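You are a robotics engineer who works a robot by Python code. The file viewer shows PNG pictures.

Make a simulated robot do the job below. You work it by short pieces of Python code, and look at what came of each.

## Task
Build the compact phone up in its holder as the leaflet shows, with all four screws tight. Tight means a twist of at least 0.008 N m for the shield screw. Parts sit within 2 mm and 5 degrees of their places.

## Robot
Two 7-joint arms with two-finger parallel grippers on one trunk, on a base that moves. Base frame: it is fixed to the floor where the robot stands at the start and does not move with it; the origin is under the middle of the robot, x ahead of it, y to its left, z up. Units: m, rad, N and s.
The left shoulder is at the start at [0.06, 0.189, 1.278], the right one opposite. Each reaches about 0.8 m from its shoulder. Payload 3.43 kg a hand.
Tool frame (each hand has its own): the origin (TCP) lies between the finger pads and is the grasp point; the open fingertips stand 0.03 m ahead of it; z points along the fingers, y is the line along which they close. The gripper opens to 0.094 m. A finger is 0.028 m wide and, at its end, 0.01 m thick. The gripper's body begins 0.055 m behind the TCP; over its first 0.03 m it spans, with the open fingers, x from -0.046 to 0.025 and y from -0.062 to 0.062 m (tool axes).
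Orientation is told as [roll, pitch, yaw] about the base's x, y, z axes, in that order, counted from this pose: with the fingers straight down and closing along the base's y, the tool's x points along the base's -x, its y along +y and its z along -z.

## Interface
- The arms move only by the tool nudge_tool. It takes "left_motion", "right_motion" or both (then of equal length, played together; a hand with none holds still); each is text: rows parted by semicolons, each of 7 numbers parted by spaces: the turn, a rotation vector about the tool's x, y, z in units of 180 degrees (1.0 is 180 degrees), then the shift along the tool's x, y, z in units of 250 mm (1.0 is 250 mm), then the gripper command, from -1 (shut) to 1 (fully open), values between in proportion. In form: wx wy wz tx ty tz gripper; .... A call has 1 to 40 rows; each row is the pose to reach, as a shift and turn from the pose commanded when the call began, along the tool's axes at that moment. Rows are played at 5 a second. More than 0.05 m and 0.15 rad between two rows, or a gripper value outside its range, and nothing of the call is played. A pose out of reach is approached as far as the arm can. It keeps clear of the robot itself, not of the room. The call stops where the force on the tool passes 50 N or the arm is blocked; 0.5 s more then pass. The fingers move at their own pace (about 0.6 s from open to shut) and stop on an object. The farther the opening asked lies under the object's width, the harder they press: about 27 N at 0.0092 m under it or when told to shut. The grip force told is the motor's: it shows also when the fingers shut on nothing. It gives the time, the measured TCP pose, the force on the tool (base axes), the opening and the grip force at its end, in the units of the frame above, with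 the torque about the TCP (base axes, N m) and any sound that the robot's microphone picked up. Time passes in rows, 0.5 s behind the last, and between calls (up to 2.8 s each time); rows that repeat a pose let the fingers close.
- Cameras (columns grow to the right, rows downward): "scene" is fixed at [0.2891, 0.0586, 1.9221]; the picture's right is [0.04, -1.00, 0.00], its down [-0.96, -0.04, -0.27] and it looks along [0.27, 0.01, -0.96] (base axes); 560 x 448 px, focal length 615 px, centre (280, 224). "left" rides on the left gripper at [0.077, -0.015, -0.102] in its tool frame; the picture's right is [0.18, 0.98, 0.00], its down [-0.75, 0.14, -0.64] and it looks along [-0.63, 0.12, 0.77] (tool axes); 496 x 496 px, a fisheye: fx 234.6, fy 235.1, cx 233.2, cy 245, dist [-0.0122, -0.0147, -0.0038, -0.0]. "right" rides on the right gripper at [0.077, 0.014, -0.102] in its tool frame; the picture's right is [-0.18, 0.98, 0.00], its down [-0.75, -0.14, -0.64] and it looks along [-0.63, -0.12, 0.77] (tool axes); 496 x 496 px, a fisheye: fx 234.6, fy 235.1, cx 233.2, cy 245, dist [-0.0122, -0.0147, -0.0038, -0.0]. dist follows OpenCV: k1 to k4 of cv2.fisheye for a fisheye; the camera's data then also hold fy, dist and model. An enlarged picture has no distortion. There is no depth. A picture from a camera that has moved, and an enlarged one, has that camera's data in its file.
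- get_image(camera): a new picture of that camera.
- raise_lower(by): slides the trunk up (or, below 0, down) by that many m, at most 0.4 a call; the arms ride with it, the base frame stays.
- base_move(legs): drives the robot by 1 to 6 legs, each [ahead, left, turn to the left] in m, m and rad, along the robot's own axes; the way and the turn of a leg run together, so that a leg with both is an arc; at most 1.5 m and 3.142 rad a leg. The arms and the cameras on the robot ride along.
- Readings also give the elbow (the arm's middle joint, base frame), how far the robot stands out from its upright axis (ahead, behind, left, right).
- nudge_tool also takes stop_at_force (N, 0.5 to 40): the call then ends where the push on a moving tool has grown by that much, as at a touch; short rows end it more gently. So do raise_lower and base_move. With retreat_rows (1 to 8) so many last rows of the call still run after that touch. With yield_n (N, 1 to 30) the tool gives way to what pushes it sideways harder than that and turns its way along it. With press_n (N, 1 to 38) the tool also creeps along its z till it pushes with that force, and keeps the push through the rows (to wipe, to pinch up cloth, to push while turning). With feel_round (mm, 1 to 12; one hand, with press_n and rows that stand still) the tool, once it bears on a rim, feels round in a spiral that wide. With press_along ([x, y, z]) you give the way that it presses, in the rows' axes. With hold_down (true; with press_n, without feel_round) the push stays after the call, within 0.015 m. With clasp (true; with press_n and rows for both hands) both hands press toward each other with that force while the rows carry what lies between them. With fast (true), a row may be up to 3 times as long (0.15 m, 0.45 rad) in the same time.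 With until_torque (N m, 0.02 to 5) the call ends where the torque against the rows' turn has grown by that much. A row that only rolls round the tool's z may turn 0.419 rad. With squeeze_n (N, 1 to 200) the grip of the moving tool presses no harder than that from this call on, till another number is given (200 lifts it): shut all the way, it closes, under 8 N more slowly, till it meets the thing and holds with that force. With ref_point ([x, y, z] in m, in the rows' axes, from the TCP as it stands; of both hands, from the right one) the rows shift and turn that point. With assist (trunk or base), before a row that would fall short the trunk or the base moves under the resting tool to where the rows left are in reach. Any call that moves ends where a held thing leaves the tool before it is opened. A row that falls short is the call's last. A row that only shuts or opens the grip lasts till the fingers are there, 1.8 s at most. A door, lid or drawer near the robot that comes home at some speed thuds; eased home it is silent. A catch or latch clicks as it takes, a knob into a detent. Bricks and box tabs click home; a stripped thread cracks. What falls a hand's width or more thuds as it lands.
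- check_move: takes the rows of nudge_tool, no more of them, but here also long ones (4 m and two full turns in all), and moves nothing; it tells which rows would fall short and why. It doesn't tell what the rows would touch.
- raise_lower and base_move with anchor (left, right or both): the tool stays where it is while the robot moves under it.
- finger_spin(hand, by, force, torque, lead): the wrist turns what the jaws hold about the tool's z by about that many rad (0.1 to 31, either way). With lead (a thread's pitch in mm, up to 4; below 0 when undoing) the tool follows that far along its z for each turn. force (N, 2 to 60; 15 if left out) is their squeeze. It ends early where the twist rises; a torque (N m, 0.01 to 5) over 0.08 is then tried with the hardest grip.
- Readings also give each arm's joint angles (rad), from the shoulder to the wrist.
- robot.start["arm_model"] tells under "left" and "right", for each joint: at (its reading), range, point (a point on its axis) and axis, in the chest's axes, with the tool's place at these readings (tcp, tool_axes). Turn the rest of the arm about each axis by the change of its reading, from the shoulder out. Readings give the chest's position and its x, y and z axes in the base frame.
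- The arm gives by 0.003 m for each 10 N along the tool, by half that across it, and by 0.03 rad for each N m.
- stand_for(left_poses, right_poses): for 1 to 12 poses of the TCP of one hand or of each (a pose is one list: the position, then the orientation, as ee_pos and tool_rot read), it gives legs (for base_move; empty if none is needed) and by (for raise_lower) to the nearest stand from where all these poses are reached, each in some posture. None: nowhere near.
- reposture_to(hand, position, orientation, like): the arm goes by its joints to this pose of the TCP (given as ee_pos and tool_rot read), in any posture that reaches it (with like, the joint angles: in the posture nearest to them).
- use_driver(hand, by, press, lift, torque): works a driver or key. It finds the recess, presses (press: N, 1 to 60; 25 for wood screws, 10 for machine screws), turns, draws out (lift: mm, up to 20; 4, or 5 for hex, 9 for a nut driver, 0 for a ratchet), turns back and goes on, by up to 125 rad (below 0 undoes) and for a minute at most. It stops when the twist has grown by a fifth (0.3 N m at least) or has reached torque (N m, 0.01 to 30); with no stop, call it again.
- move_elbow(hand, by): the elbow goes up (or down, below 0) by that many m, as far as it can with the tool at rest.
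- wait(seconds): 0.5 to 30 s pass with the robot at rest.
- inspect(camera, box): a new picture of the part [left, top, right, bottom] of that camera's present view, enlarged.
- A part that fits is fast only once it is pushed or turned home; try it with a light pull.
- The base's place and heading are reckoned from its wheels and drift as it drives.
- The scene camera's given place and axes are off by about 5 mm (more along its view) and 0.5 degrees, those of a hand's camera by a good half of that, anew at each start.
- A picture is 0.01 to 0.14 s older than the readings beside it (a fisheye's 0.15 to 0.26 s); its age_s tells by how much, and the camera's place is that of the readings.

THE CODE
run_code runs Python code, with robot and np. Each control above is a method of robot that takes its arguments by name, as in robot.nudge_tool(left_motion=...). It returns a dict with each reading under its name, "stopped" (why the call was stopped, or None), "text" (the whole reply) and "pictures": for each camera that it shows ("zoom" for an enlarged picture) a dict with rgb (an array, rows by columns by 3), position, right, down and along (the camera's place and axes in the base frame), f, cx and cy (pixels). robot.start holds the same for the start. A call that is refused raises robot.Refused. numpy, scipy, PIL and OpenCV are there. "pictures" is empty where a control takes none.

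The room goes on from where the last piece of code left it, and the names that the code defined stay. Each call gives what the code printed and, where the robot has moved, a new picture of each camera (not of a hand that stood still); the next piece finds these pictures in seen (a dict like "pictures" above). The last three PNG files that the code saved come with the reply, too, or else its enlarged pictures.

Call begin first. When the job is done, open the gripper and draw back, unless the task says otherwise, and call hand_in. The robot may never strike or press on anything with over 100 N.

Request:
begin()

```text
The code runs in /workdir/runs/start0.
time: 0.0
left_ee_pos: [0.307, 0.4482, 1.1596]
left_tool_rot: [0.0, 0.003, 0.001]
left_force: [0.8, 0.3, 0.2]
left_wrist_torque: [-0.03, 0.0, 0.01]
left_gripper_width: 0.094
left_gripper_force: 0.1
left_joint angles: [0.812, 0.332, 0.166, 1.951, 0.0, 0.691, -0.81]
left_elbow: [0.1681, 0.3029, 1.5503]
right_ee_pos: [0.3368, -0.4159, 1.0443]
right_tool_rot: [0.001, 0.001, -0.001]
right_force: [-0.9, 0.0, 0.9]
right_wrist_torque: [-0.04, -0.02, 0.0]
right_gripper_width: 0.0942
right_gripper_force: 0.0
right_joint angles: [0.689, 0.48, 0.447, 1.819, 0.0, 0.396, -0.689]
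right_elbow: [0.2344, -0.3303, 1.4863]
trunk travel left (down, up): [-0.85, 0.14]
robot x, y, heading: [-0.001, 0.0024, 0.001]
stands out: [0.391, 0.23, 0.51, 0.478]
chest position: [0.0003, -0.0007, 1.2767]
chest axes: [[1.0, 0.0, -0.0011], [0.0, 1.0, 0.0], [0.0011, 0.0, 1.0]]
at 0 s; pictures: scene, right, left
```

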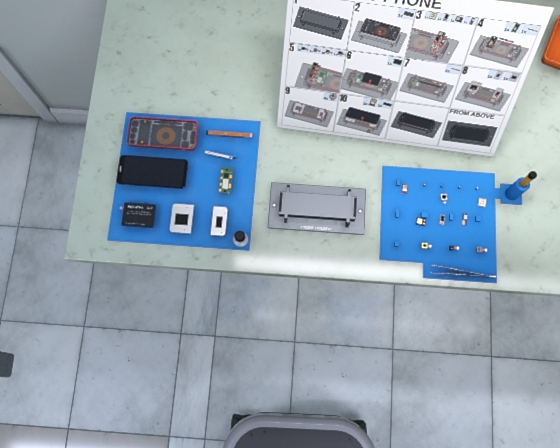

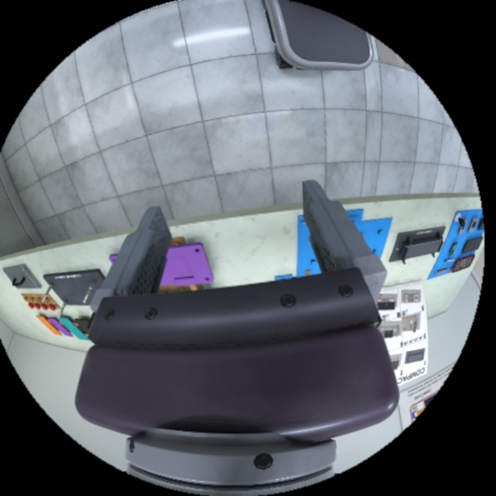

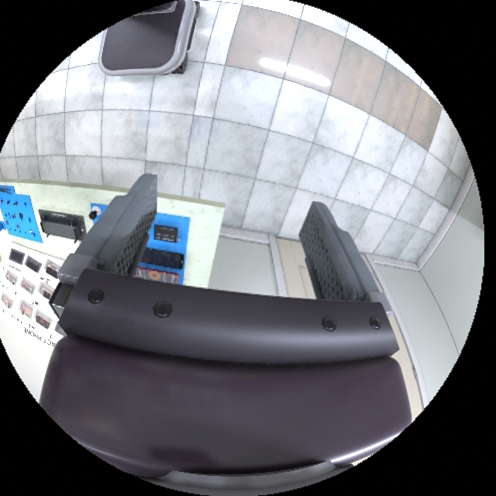

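```python
from PIL import Image
import cv2, json
print(robot.start.keys())
print(robot.start['arm_model'])
def save(p,name,scale=1):
    im=Image.fromarray(p['rgb'] if isinstance(p,dict) else p)
    if scale!=1: im=im.resize((int(im.width*scale),int(im.height*scale)),Image.LANCZOS)
    im.save(name)
r=robot.inspect(camera='scene',box=[270,0,560,165])
print(r['text'])
z=r['pictures']['zoom']; print(z['rgb'].shape,{k:v for k,v in z.items() if k!='rgb'})
save(z,'a.png')
r=robot.inspect(camera='scene',box=[100,100,270,260]); save(r['pictures']['zoom'],'b.png')
r=robot.inspect(camera='scene',box=[375,150,545,290]); save(r['pictures']['zoom'],'c.png')
```

```text
dict_keys(['stopped', 'text', 'time', 'left_ee_pos', 'left_tool_rot', 'left_force', 'left_wrist_torque', 'left_gripper_width', 'left_gripper_force', 'left_joint angles', 'left_elbow', 'right_ee_pos', 'right_tool_rot', 'right_force', 'right_wrist_torque', 'right_gripper_width', 'right_gripper_force', 'right_joint angles', 'right_elbow', 'trunk travel left (down, up)', 'robot x, y, heading', 'stands out', 'chest position', 'chest axes', 'pictures', 'arm_model'])
{'left': {'at': [0.81123, 0.33109, 0.1665, 1.95145, -0.0007, 0.69185, -0.81053], 'range': [[-2.25147, 2.25147], [-0.31416, 2.70526], [-0.45379, 1.65806], [0.03491, 2.56563], [-2.86234, 2.86234], [-2.00713, 0.95993], [-3.00197, 3.00197]], 'point': [[0.0587, 0.1888, -0.0995], [0.0586, 0.1888, 0.0005], [0.094, 0.2263, 0.1506], [0.167, 0.3033, 0.2737], [0.2235, 0.3627, 0.2293], [0.3045, 0.4479, 0.0878], [0.3046, 0.4479, 0.0178]], 'axis': [[-0.0011, 0.0, 1.0], [-0.7251, 0.6886, -0.0008], [-0.7251, 0.6886, -0.0008], [-0.7251, 0.6886, -0.0008], [-0.4405, -0.463, 0.7691], [-0.7248, 0.689, -0.0003], [-0.0012, -0.0008, 1.0]], 'slides': [False, False, False, False, False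, False, False], 'tcp': [0.3048, 0.4481, -0.1172], 'tool_axes': [[-1.0, -0.0001, -0.0012], [-0.0001, 1.0, 0.0008], [0.0012, 0.0008, -1.0]]}, 'right': {'at': [0.68871, 0.47909, 0.4475, 1.81898, -0.00017, 0.39602, -0.68853], 'range': [[-2.25147, 2.25147], [-0.31416, 2.70526], [-0.45379, 1.65806], [0.03491, 2.56563], [-2.86234, 2.86234], [-2.00713, 0.95993], [-3.00197, 3.00197]], 'point': [[0.0587, -0.1888, -0.0995], [0.0586, -0.1888, 0.0005], [0.115, -0.2353, 0.1414], [0.229, -0.3293, 0.2091], [0.2795, -0.3708, 0.1427], [0.3345, -0.4159, -0.0269], [0.3346, -0.4159, -0.0969]], 'axis': [[0.0011, 0.0, -1.0], [0.6355, 0.7721, 0.0007], [0.6355, 0.7721, 0.0007], [0.6355, 0.7721, 0.0007], [0.2989, -0.2452, -0.9223], [0.6354, 0.7722, 0.0007], [0.0011, -0.0001, -1.0]], 'slides': [False, False, False, False, False, False, False], 'tcp': [0.3347, -0.4159, -0.2319], 'tool_axes': [[-1.0, 0.0, -0.0011], [0.0, 1.0, -0.0001], [0.0011, -0.0001, -1.0]]}}
1.93 times; it has an f, cx and cy of its own
(448, 560, 3) {'position': array([0.2891, 0.0586, 1.9221]), 'right': array([ 0.0433, -0.9991,  0.    ]), 'down': array([-0.9617, -0.0417, -0.2711]), 'along': array([ 0.2708,  0.0117, -0.9626]), 'f': 1188.4, 'cx': 19.3, 'cy': 432.6, 'age_s': 0.096}
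at 0 s; pictures: a.png, b.png, c.png
```

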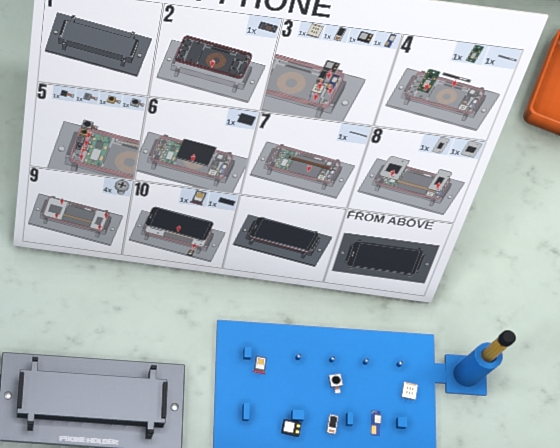

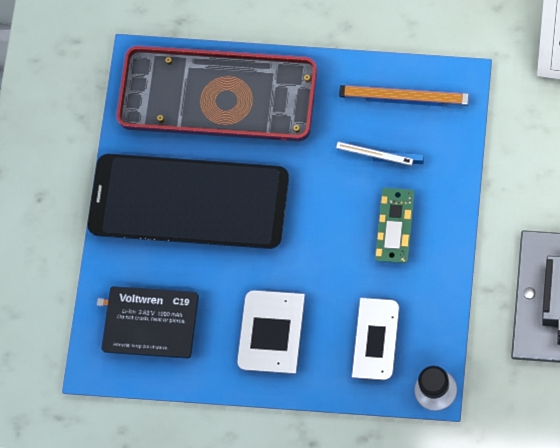

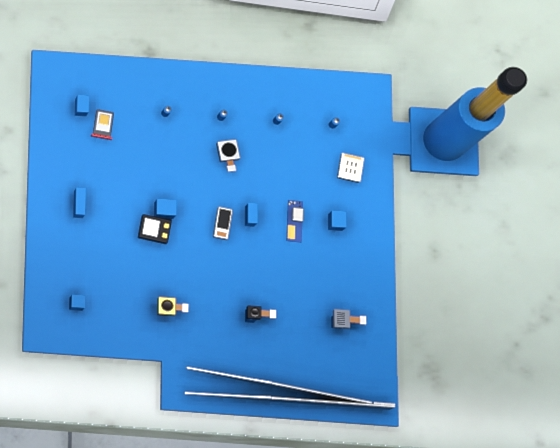

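```python
def insp(cam,box,name=None,scale=1):
    r=robot.inspect(camera=cam,box=[int(b) for b in box]); z=r['pictures']['zoom']
    if name: save(z,name,scale)
    return z
insp('scene',[285,0,415,60],'a.png',2)
insp('scene',[395,0,535,75],'b.png',2)
insp('scene',[280,45,410,105],'c.png',2)
```

```text
at 0 s; pictures: a.png, b.png, c.png
```

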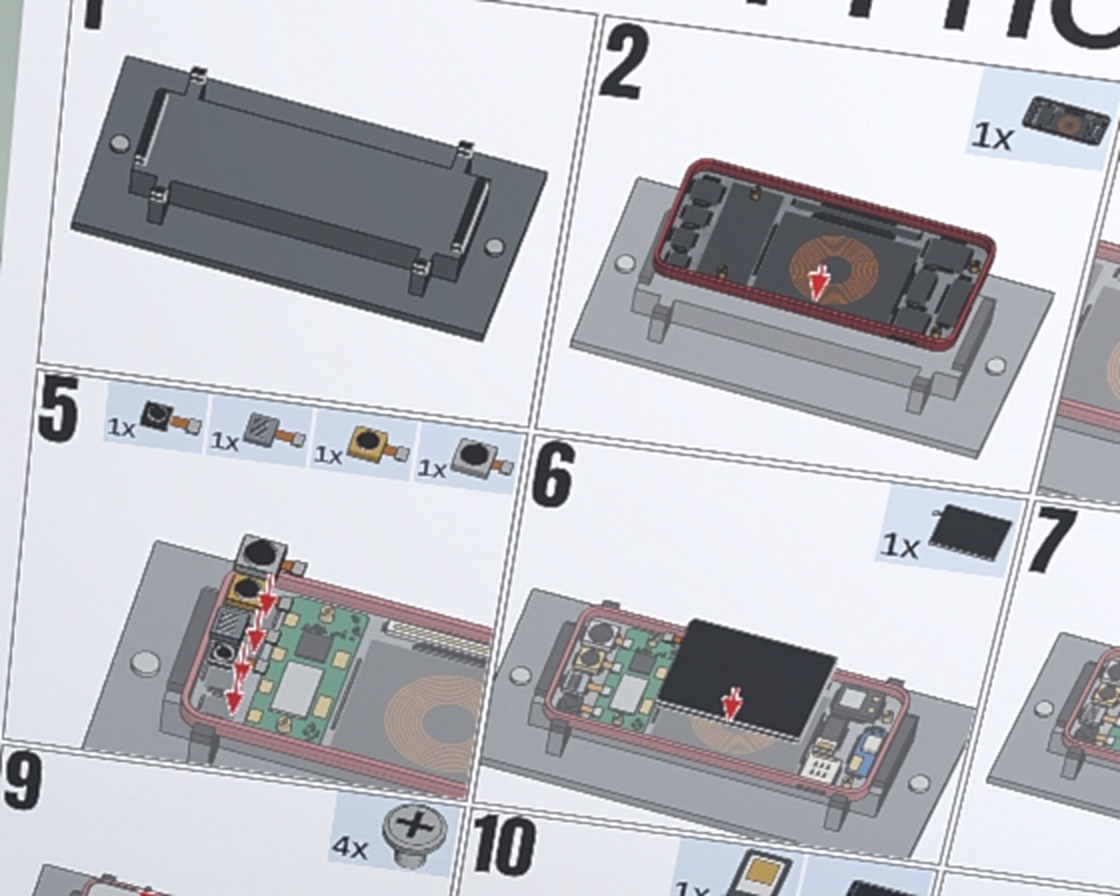

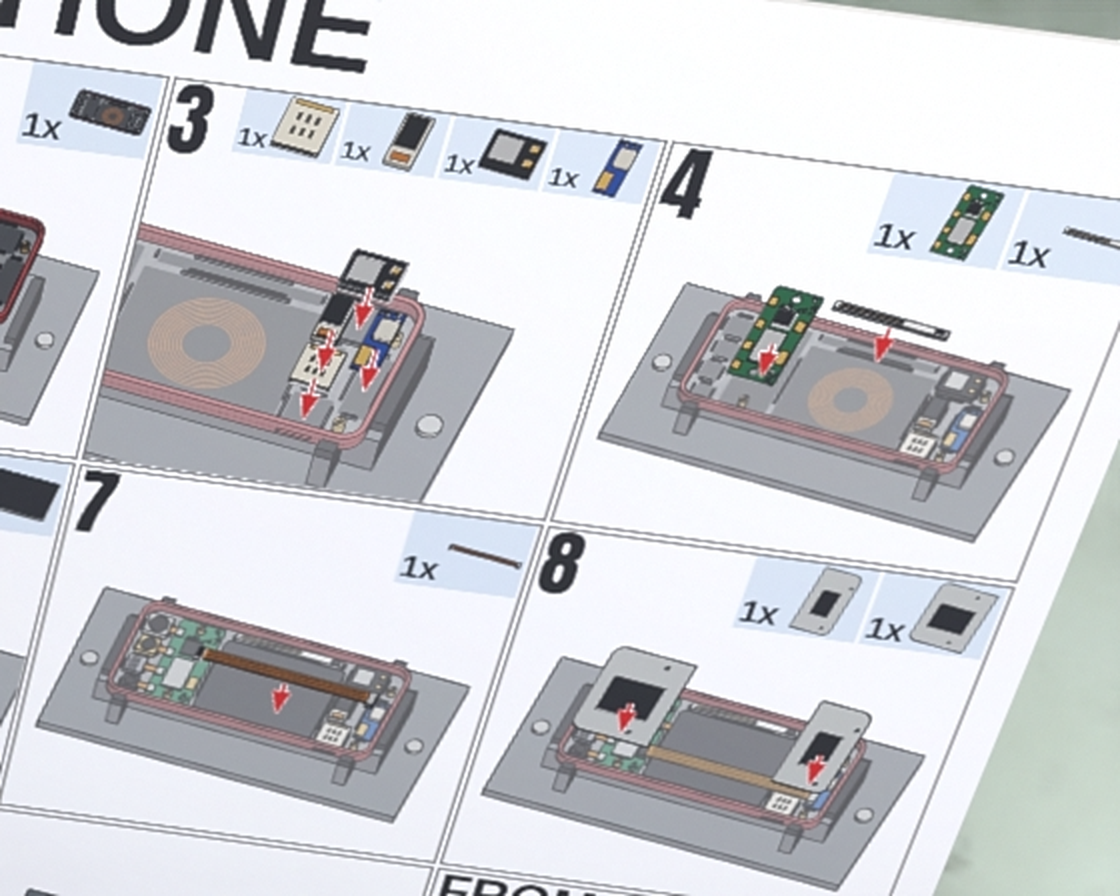

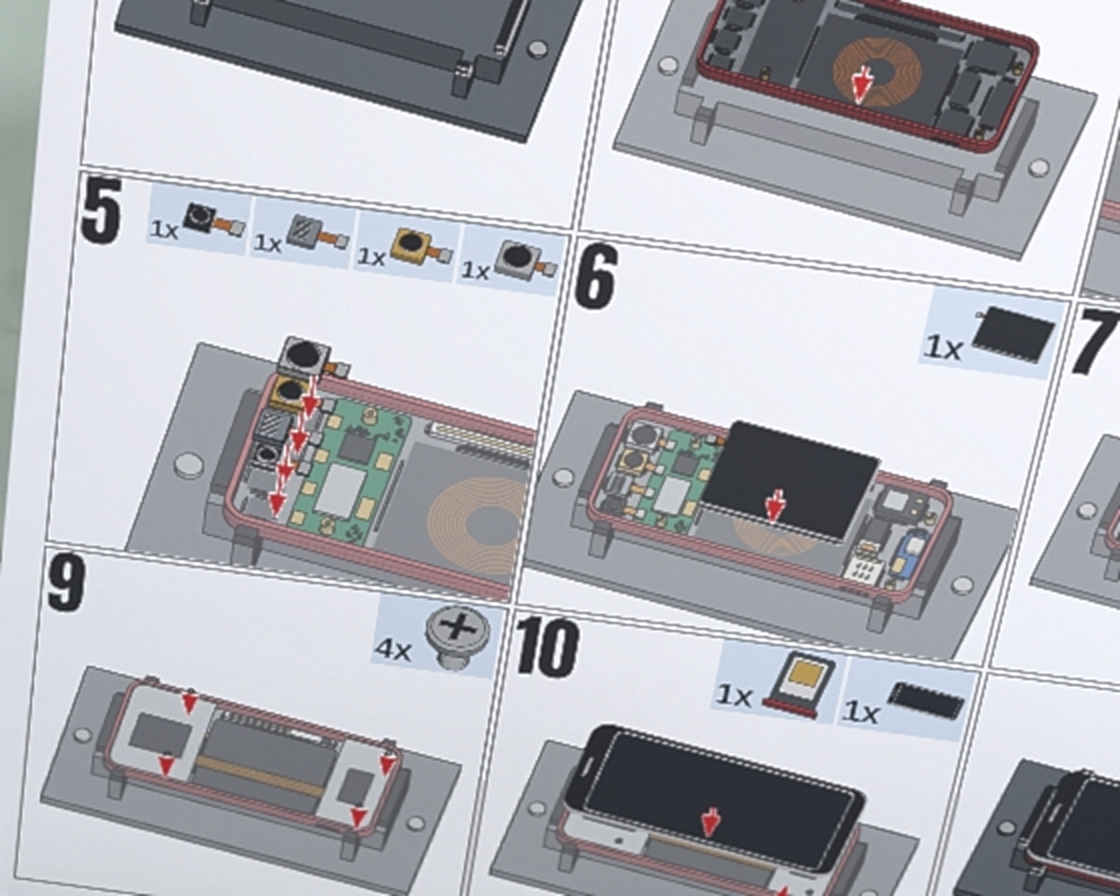

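```python
insp('scene',[325,80,415,150],'a.png',2)
insp('scene',[385,85,505,160],'b.png',2)
insp('scene',[392,5,482,77],'c.png',2)
```

```text
at 0 s; pictures: a.png, b.png, c.png
```

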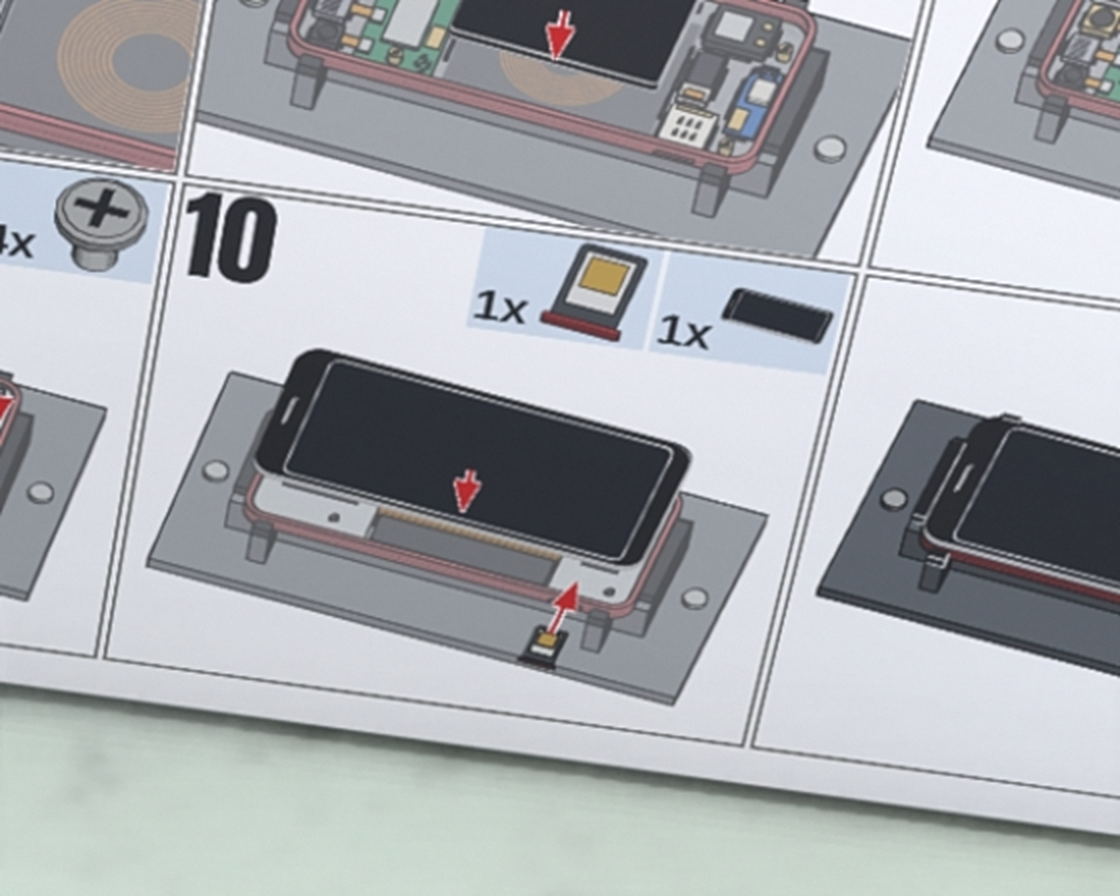

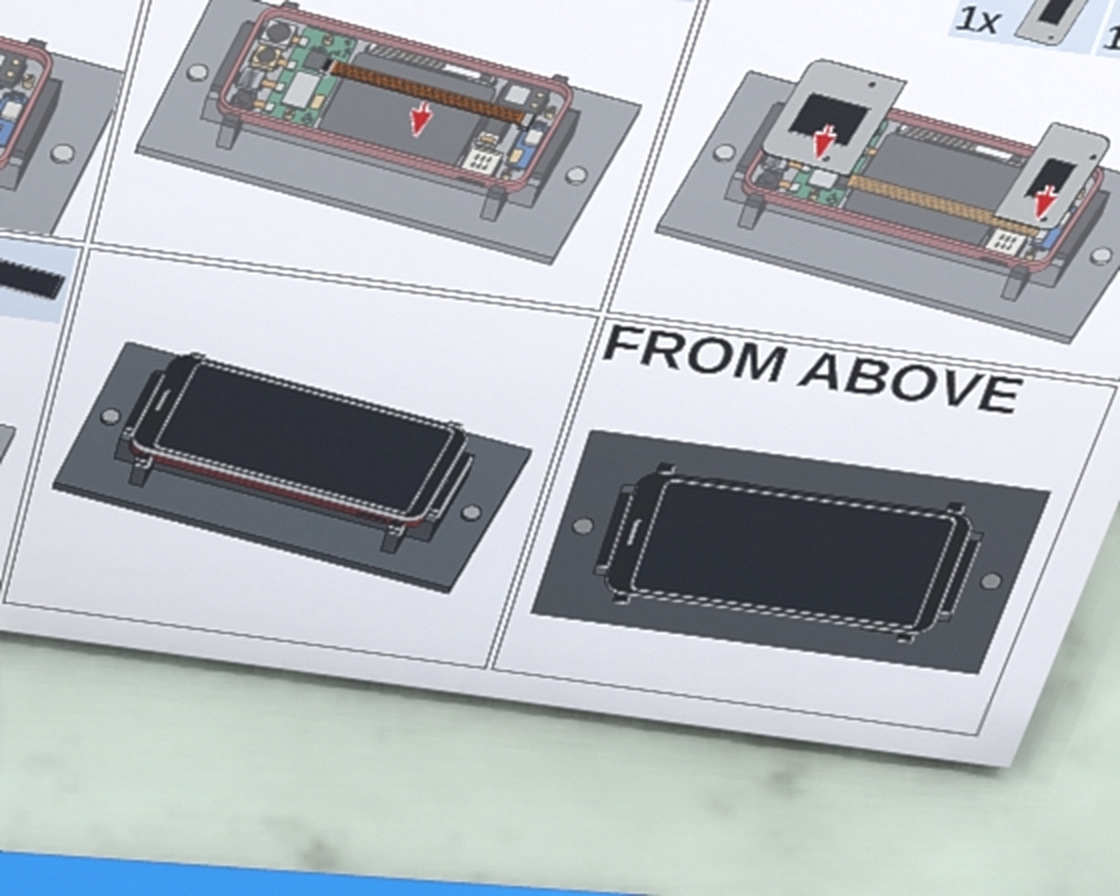

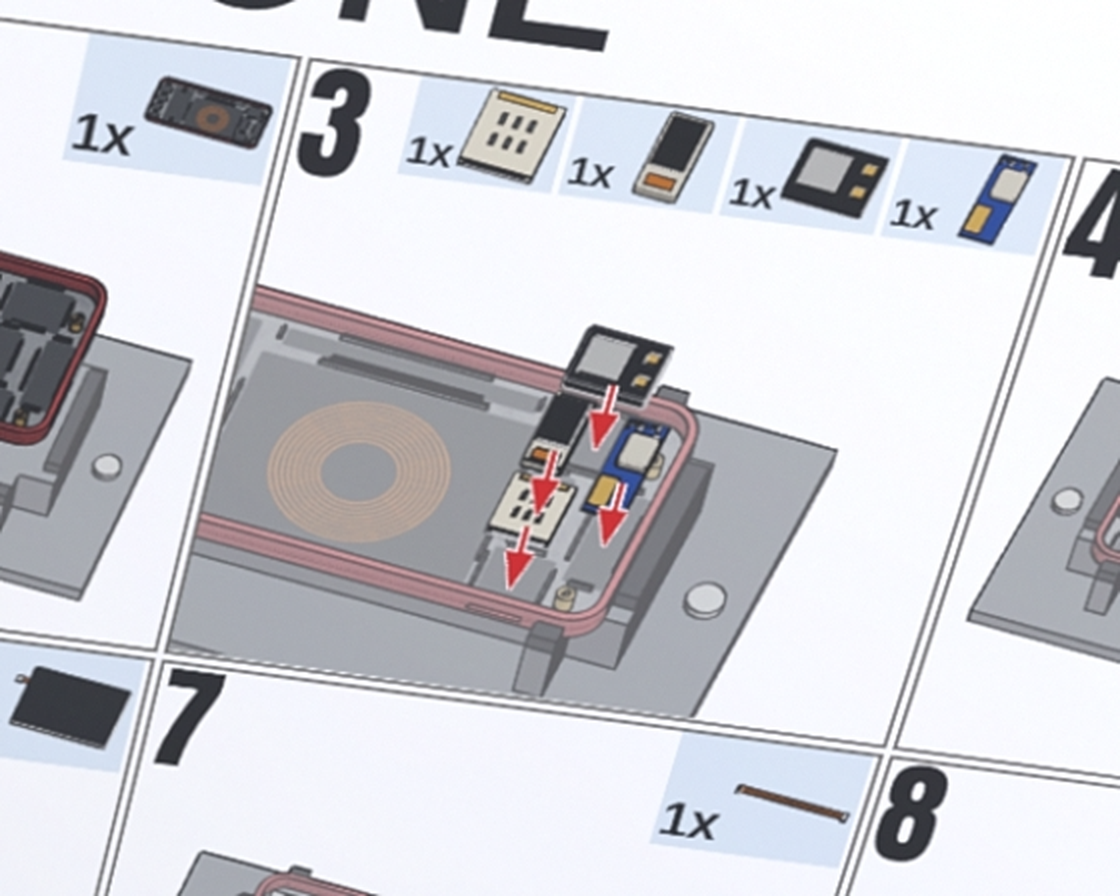

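```python
insp('scene',[115,100,208,175],'a.png',2)
insp('scene',[180,115,273,190],'b.png',2)
insp('scene',[262,165,372,253],'c.png',2)
```

```text
at 0 s; pictures: a.png, b.png, c.png
```

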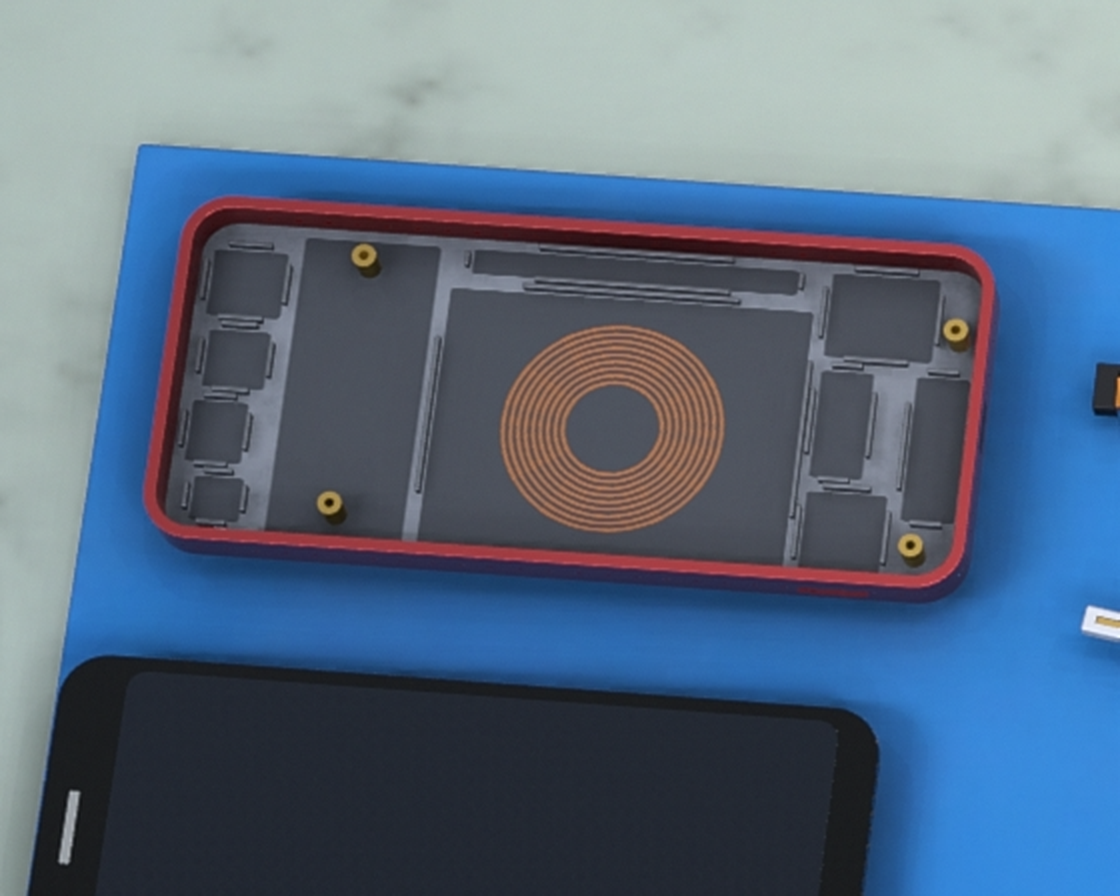

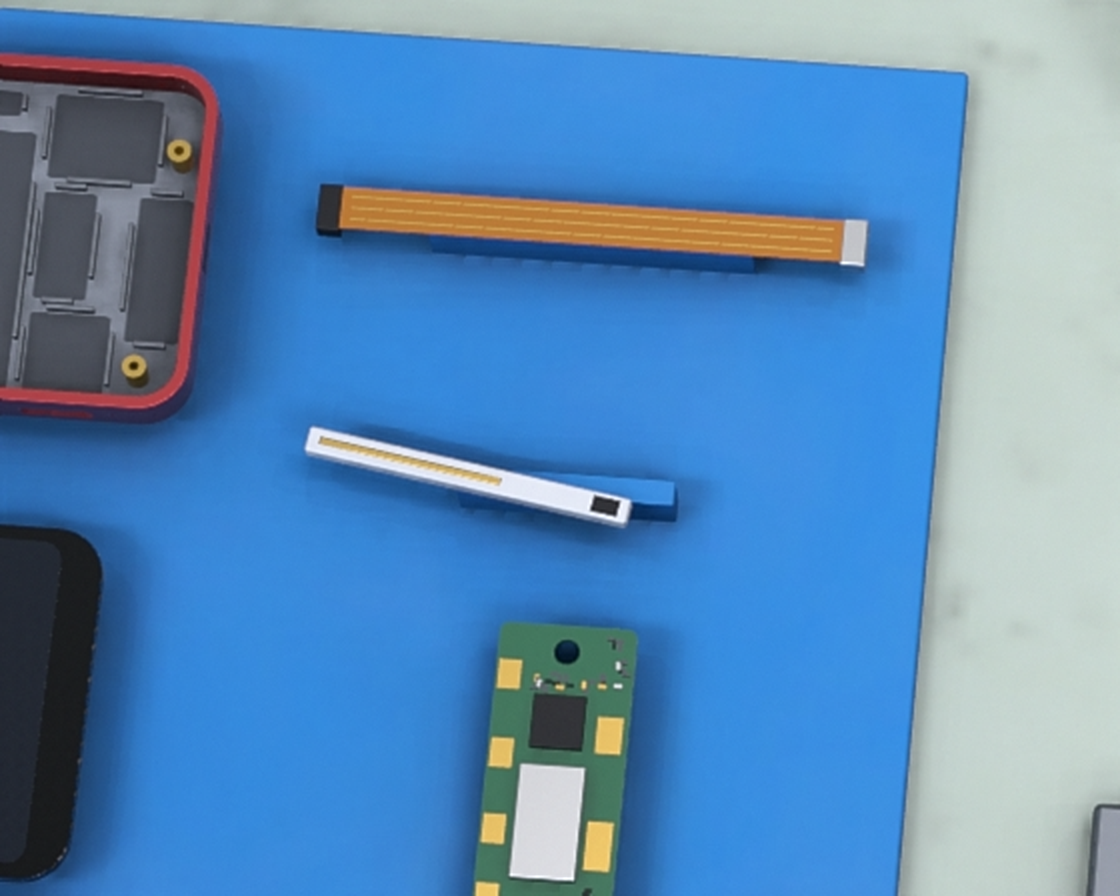

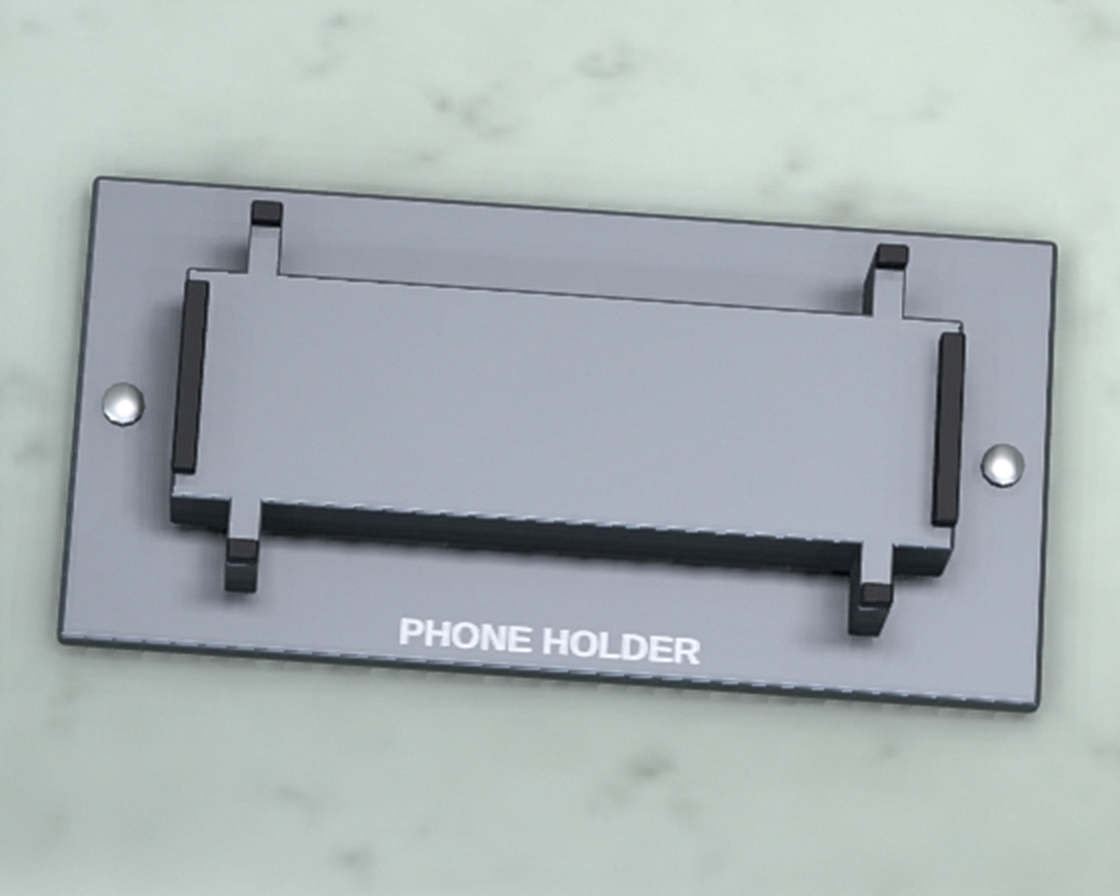

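```python
insp('scene',[380,162,473,236],'a.png',2)
insp('scene',[410,210,503,284],'b.png',2)
insp('scene',[452,155,545,229],'c.png',2)
```

```text
at 0 s; pictures: a.png, b.png, c.png
```

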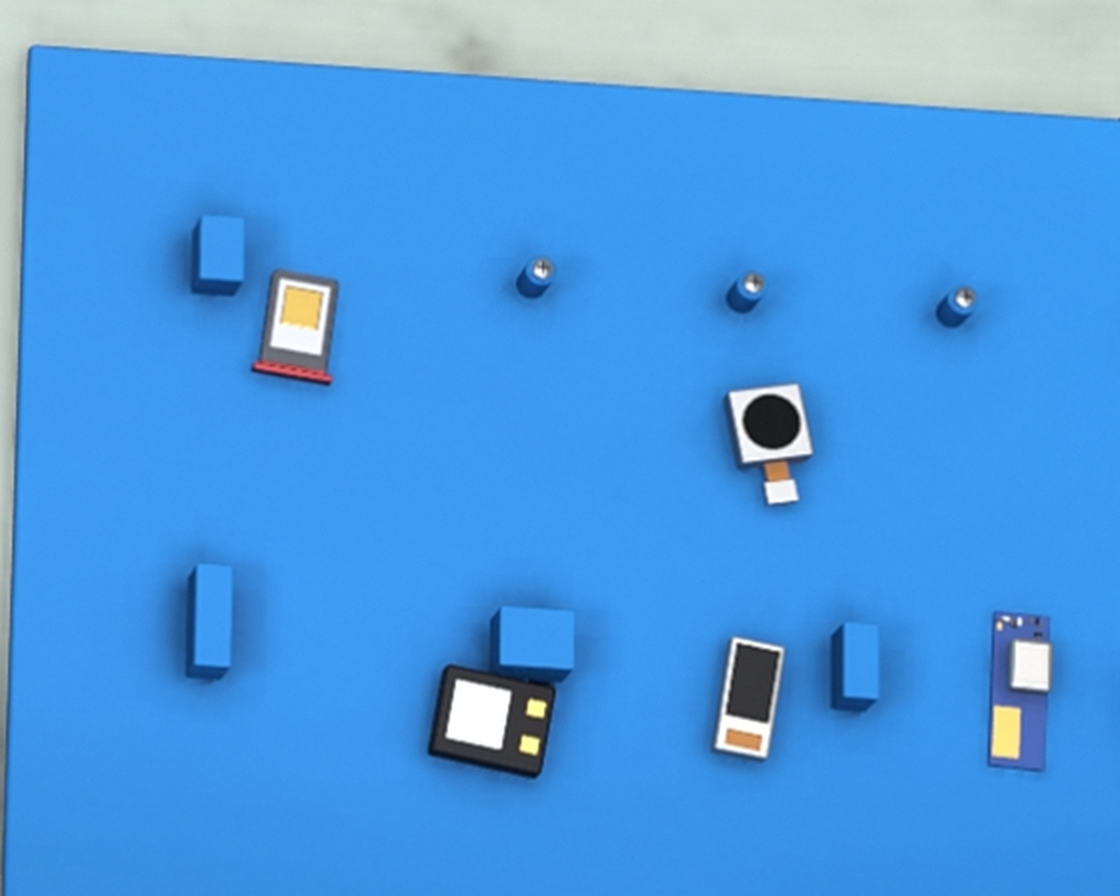

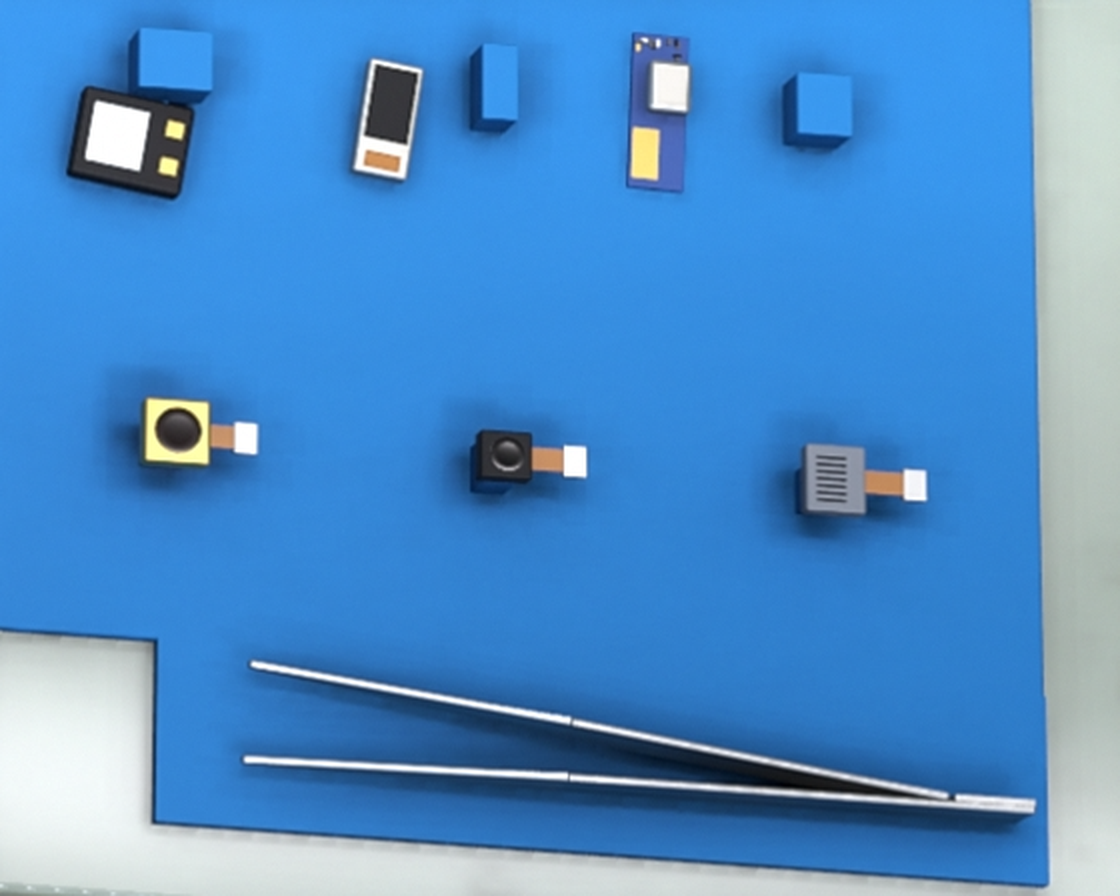

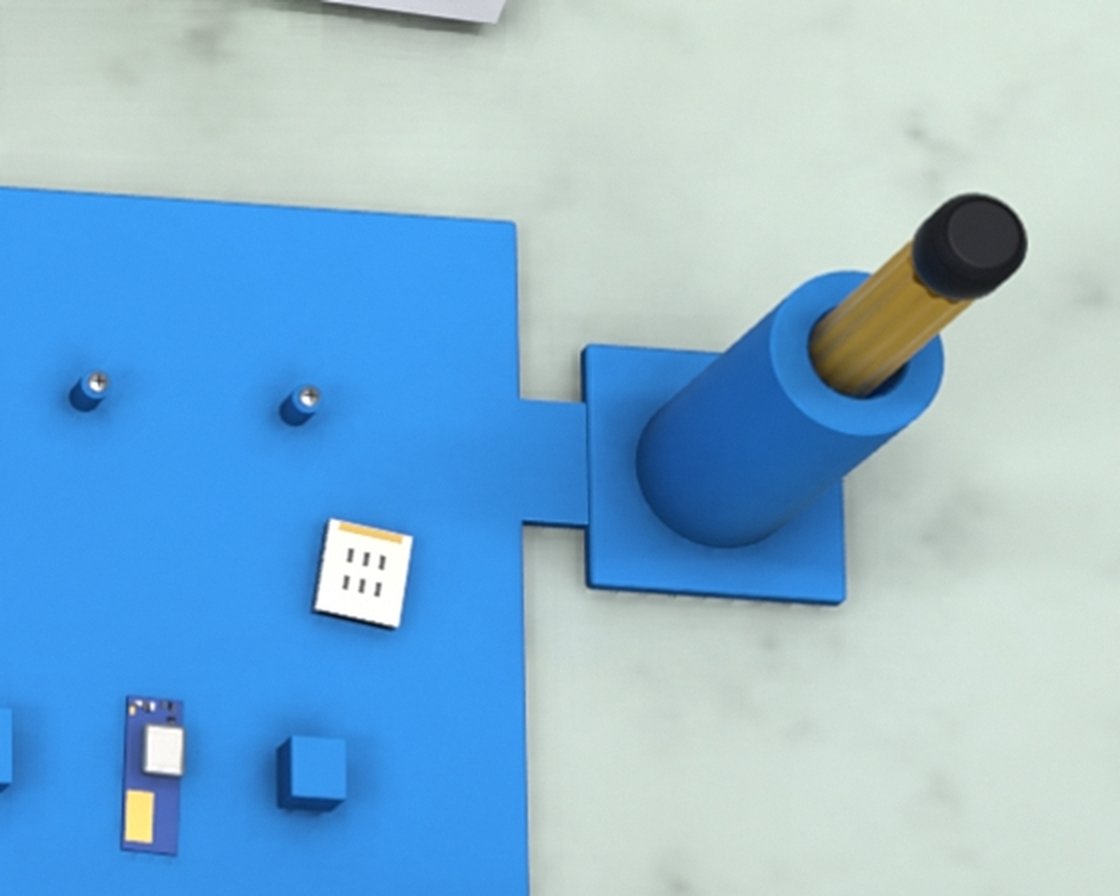

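```python
insp('scene',[110,175,203,249],'a.png',2)
insp('scene',[170,180,263,254],'b.png',2)
insp('right',[380,330,480,440],'c.png',2)
```

```text
at 0 s; pictures: a.png, b.png, c.png
```

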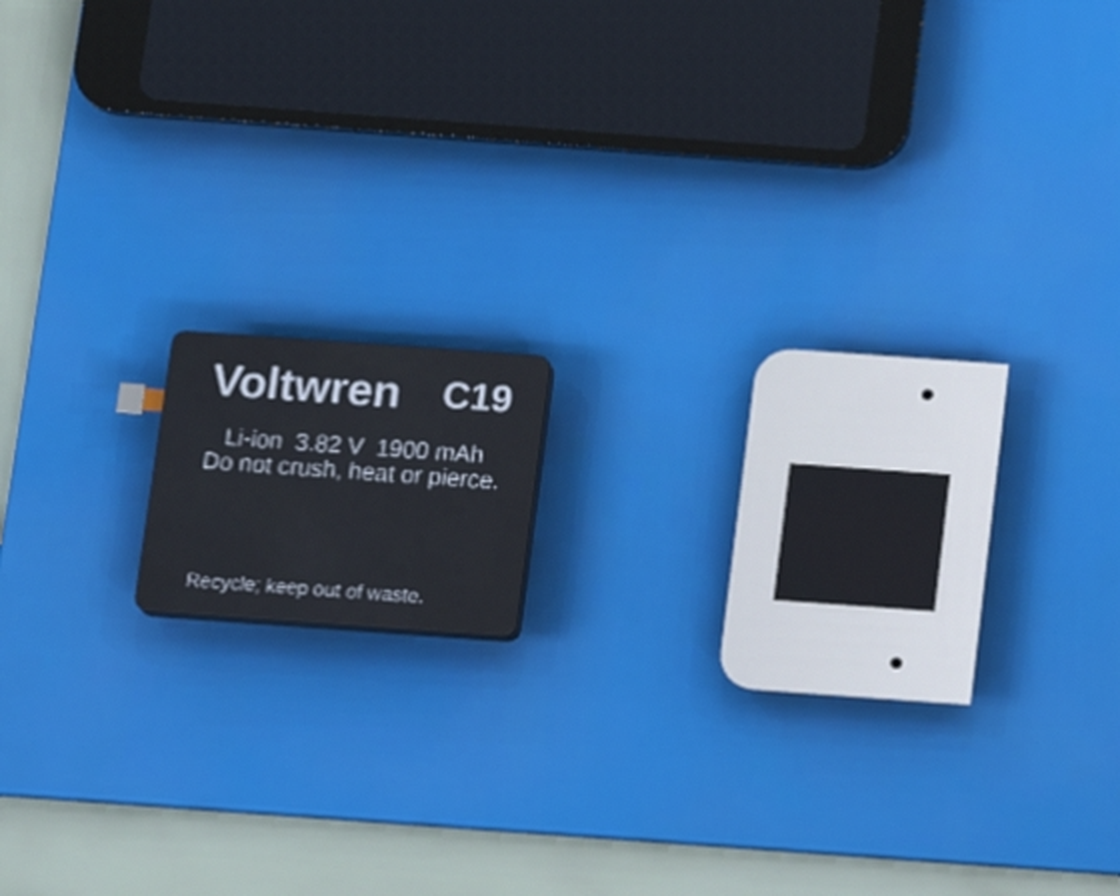

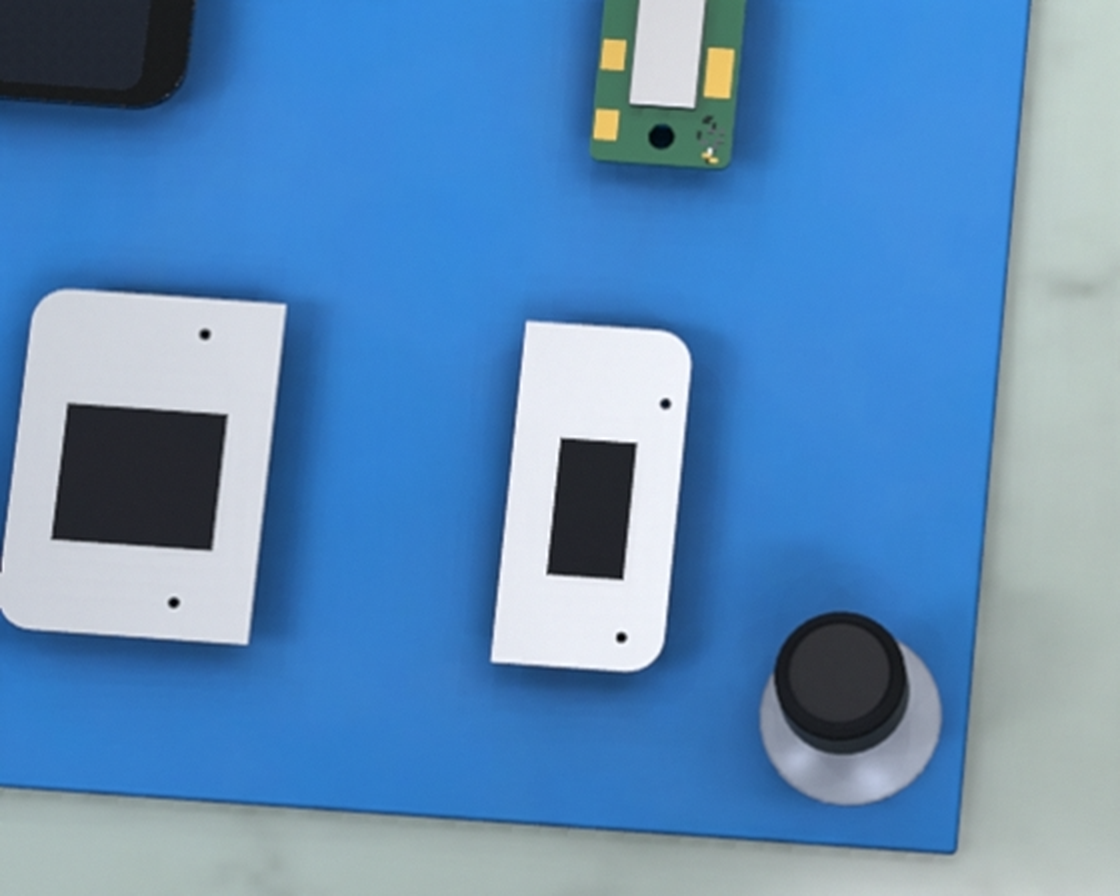

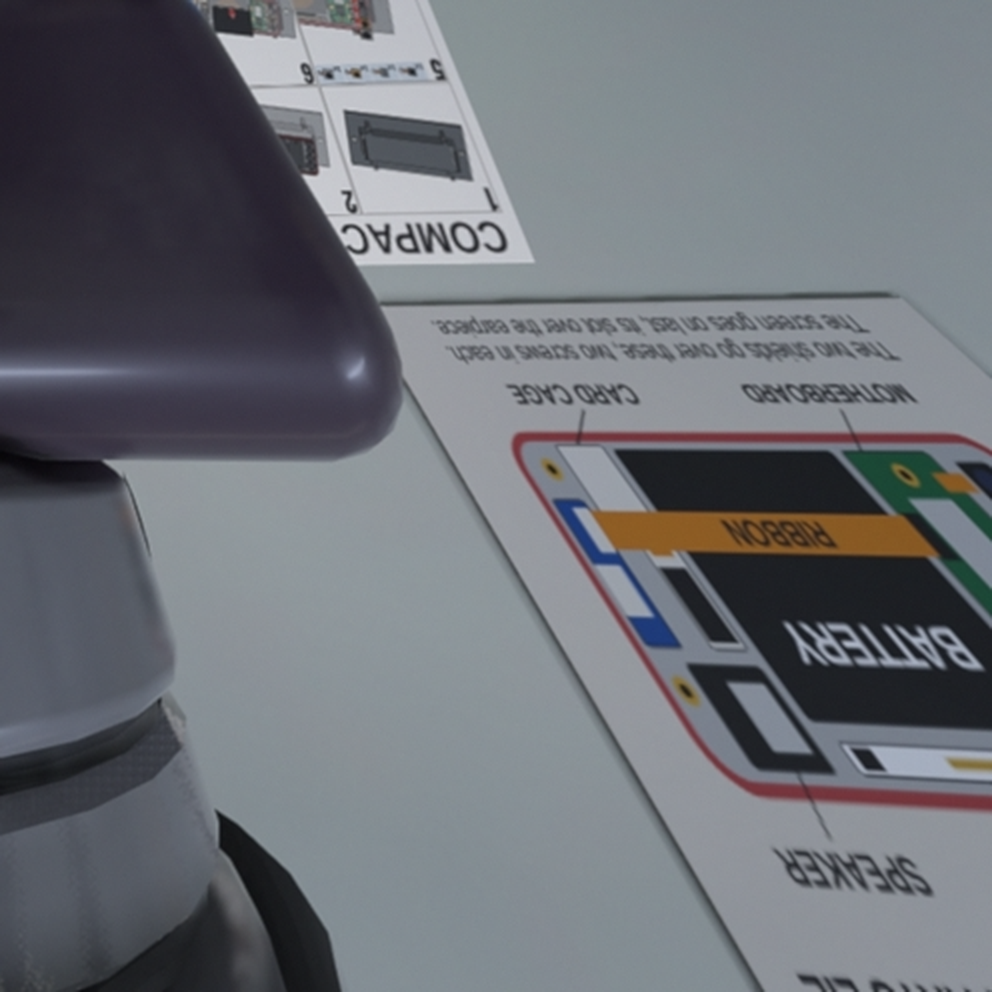

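```python
import time
from scipy.spatial.transform import Rotation as Rot
np.set_printoptions(precision=4,suppress=True,linewidth=160)
R0=np.diag([-1.,1,-1])
def rpy2R(r): return Rot.from_euler('xyz',r).as_matrix()@R0
def R2rpy(R): return Rot.from_matrix(R@R0).as_euler('xyz')
def Rd(roll=0,pitch=0,yaw=0): return rpy2R(np.radians([roll,pitch,yaw]))
S={'last':robot.start}
G={'left':1.0,'right':1.0}
def upd(r):
    if 'left_ee_pos' in r: S['last']=r
    return r
def pose(h,r=None):
    r=r or S['last']
    return np.array(r[h+'_ee_pos'],float),rpy2R(r[h+'_tool_rot'])
def gcmd(w): return float(np.clip(w/0.094*2-1,-1,1))
def row(rv,t,g): return ' '.join('%.6f'%v for v in list(np.array(rv)/np.pi)+list(np.array(t)/0.25)+[g])
def rows_to(h,p,R,g=None,step=0.03,astep=0.1,hold=0,frm=None,nmin=1):
    p0,Rc=frm if frm is not None else pose(h)
    t=Rc.T@(np.array(p)-p0); rv=Rot.from_matrix(Rc.T@R).as_rotvec()
    n=int(max(nmin,np.ceil(np.linalg.norm(t)/step),np.ceil(np.linalg.norm(rv)/astep)))
    g=G[h] if g is None else g
    return [row(rv*i/n,t*i/n,g) for i in range(1,n+1)]+[row(rv,t,g)]*hold
def brief(h,r=None):
    r=r or S['last']
    print(h,'t=%.1f'%r['time'],'p',np.array(r[h+'_ee_pos']),'rpy',np.degrees(r[h+'_tool_rot']).round(2),'F',r[h+'_force'],'w',r[h+'_gripper_width'],'gf',r[h+'_gripper_force'],'stopped',r['stopped'])
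def nudge(h,rows,**kw):
    return upd(robot.nudge_tool(**{h+'_motion':';'.join(rows)},**kw))
def chk(h,p,R):
    return robot.check_move(**{h+'_motion':';'.join(rows_to(h,p,R,step=0.1,astep=0.3))})['text']
p,R=pose('left')
print(chk('left',[0.42,0.30,1.2],Rd(0,-75,-15)))
print(robot.start['text'])
print({k:v for k,v in robot.start['pictures']['left'].items() if k!='rgb'})
```

```text
left hand would fall short: row 5 (row 5: joint 2, 6 at its end (1 is at the shoulder); short by 0.024 m and 0.192 rad; another posture of the arm reaches the last pose; with assist the robot looks for a place from which the rows are in reach)
time: 0.0
left_ee_pos: [0.307, 0.4482, 1.1596]
left_tool_rot: [0.0, 0.003, 0.001]
left_force: [0.8, 0.3, 0.2]
left_wrist_torque: [-0.03, 0.0, 0.01]
left_gripper_width: 0.094
left_gripper_force: 0.1
left_joint angles: [0.812, 0.332, 0.166, 1.951, 0.0, 0.691, -0.81]
left_elbow: [0.1681, 0.3029, 1.5503]
right_ee_pos: [0.3368, -0.4159, 1.0443]
right_tool_rot: [0.001, 0.001, -0.001]
right_force: [-0.9, 0.0, 0.9]
right_wrist_torque: [-0.04, -0.02, 0.0]
right_gripper_width: 0.0942
right_gripper_force: 0.0
right_joint angles: [0.689, 0.48, 0.447, 1.819, 0.0, 0.396, -0.689]
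right_elbow: [0.2344, -0.3303, 1.4863]
trunk travel left (down, up): [-0.85, 0.14]
robot x, y, heading: [-0.001, 0.0024, 0.001]
stands out: [0.391, 0.23, 0.51, 0.478]
chest position: [0.0003, -0.0007, 1.2767]
chest axes: [[1.0, 0.0, -0.0011], [0.0, 1.0, 0.0], [0.0011, 0.0, 1.0]]
{'position': array([0.2303, 0.4341, 1.2609]), 'right': array([-0.1839,  0.983 ,  0.001 ]), 'down': array([0.7542, 0.1404, 0.6415]), 'along': array([ 0.6304,  0.1187, -0.7671]), 'f': 234.6, 'cx': 233.2, 'cy': 245.0, 'fy': 235.1, 'dist': array([-0.0122, -0.0147, -0.0038, -0.    ]), 'model': 'fisheye', 'age_s': 0.217}
at 0 s; pictures: scene
```

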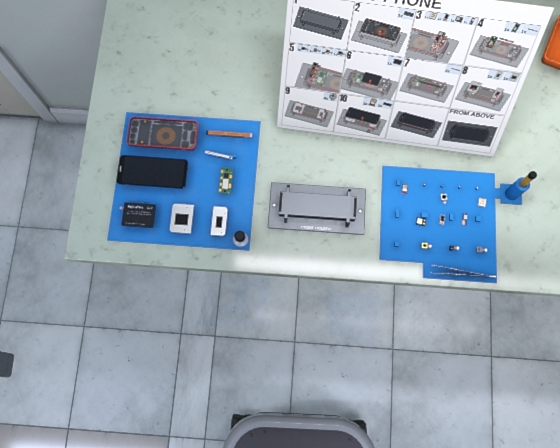

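```python
print(chk('left',[0.48,0.30,1.2],Rd(0,-55,-10)))
r=nudge('left',rows_to('left',[0.48,0.30,1.2],Rd(0,-55,-10),hold=1)); brief('left')
```

```text
every row is in reach
left t=3.5 p [0.4791 0.3001 1.2009] rpy [  0.29 -55.23 -10.43] F [0.5, -0.3, -0.4] w 0.094 gf 0.0 stopped None
at 3 s; pictures: scene, left
```

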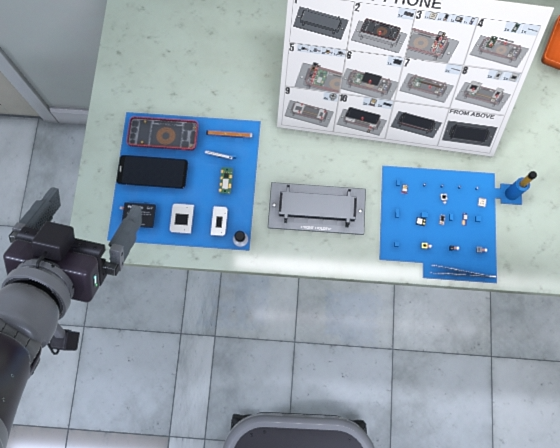

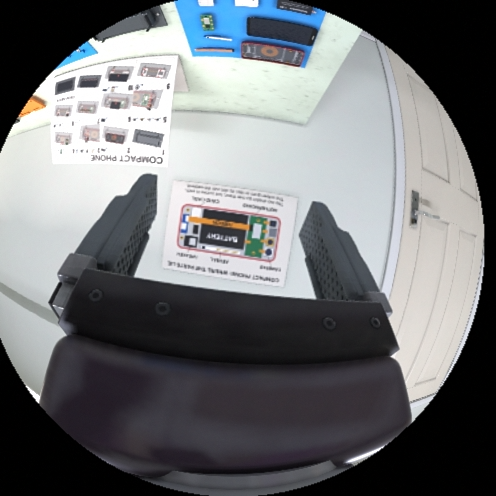

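```python
def inspr(cam,box,name,scale=2):
    z=insp(cam,box); 
    save(np.ascontiguousarray(z['rgb'][::-1,::-1]),name,scale); return z
zp=inspr('left',[155,160,305,310],'a.png')
z=inspr('left',[45,45,185,185],'b.png')
zp2=inspr('left',[175,180,285,290],'c.png')
```

```text
at 3 s; pictures: a.png, b.png, c.png
```

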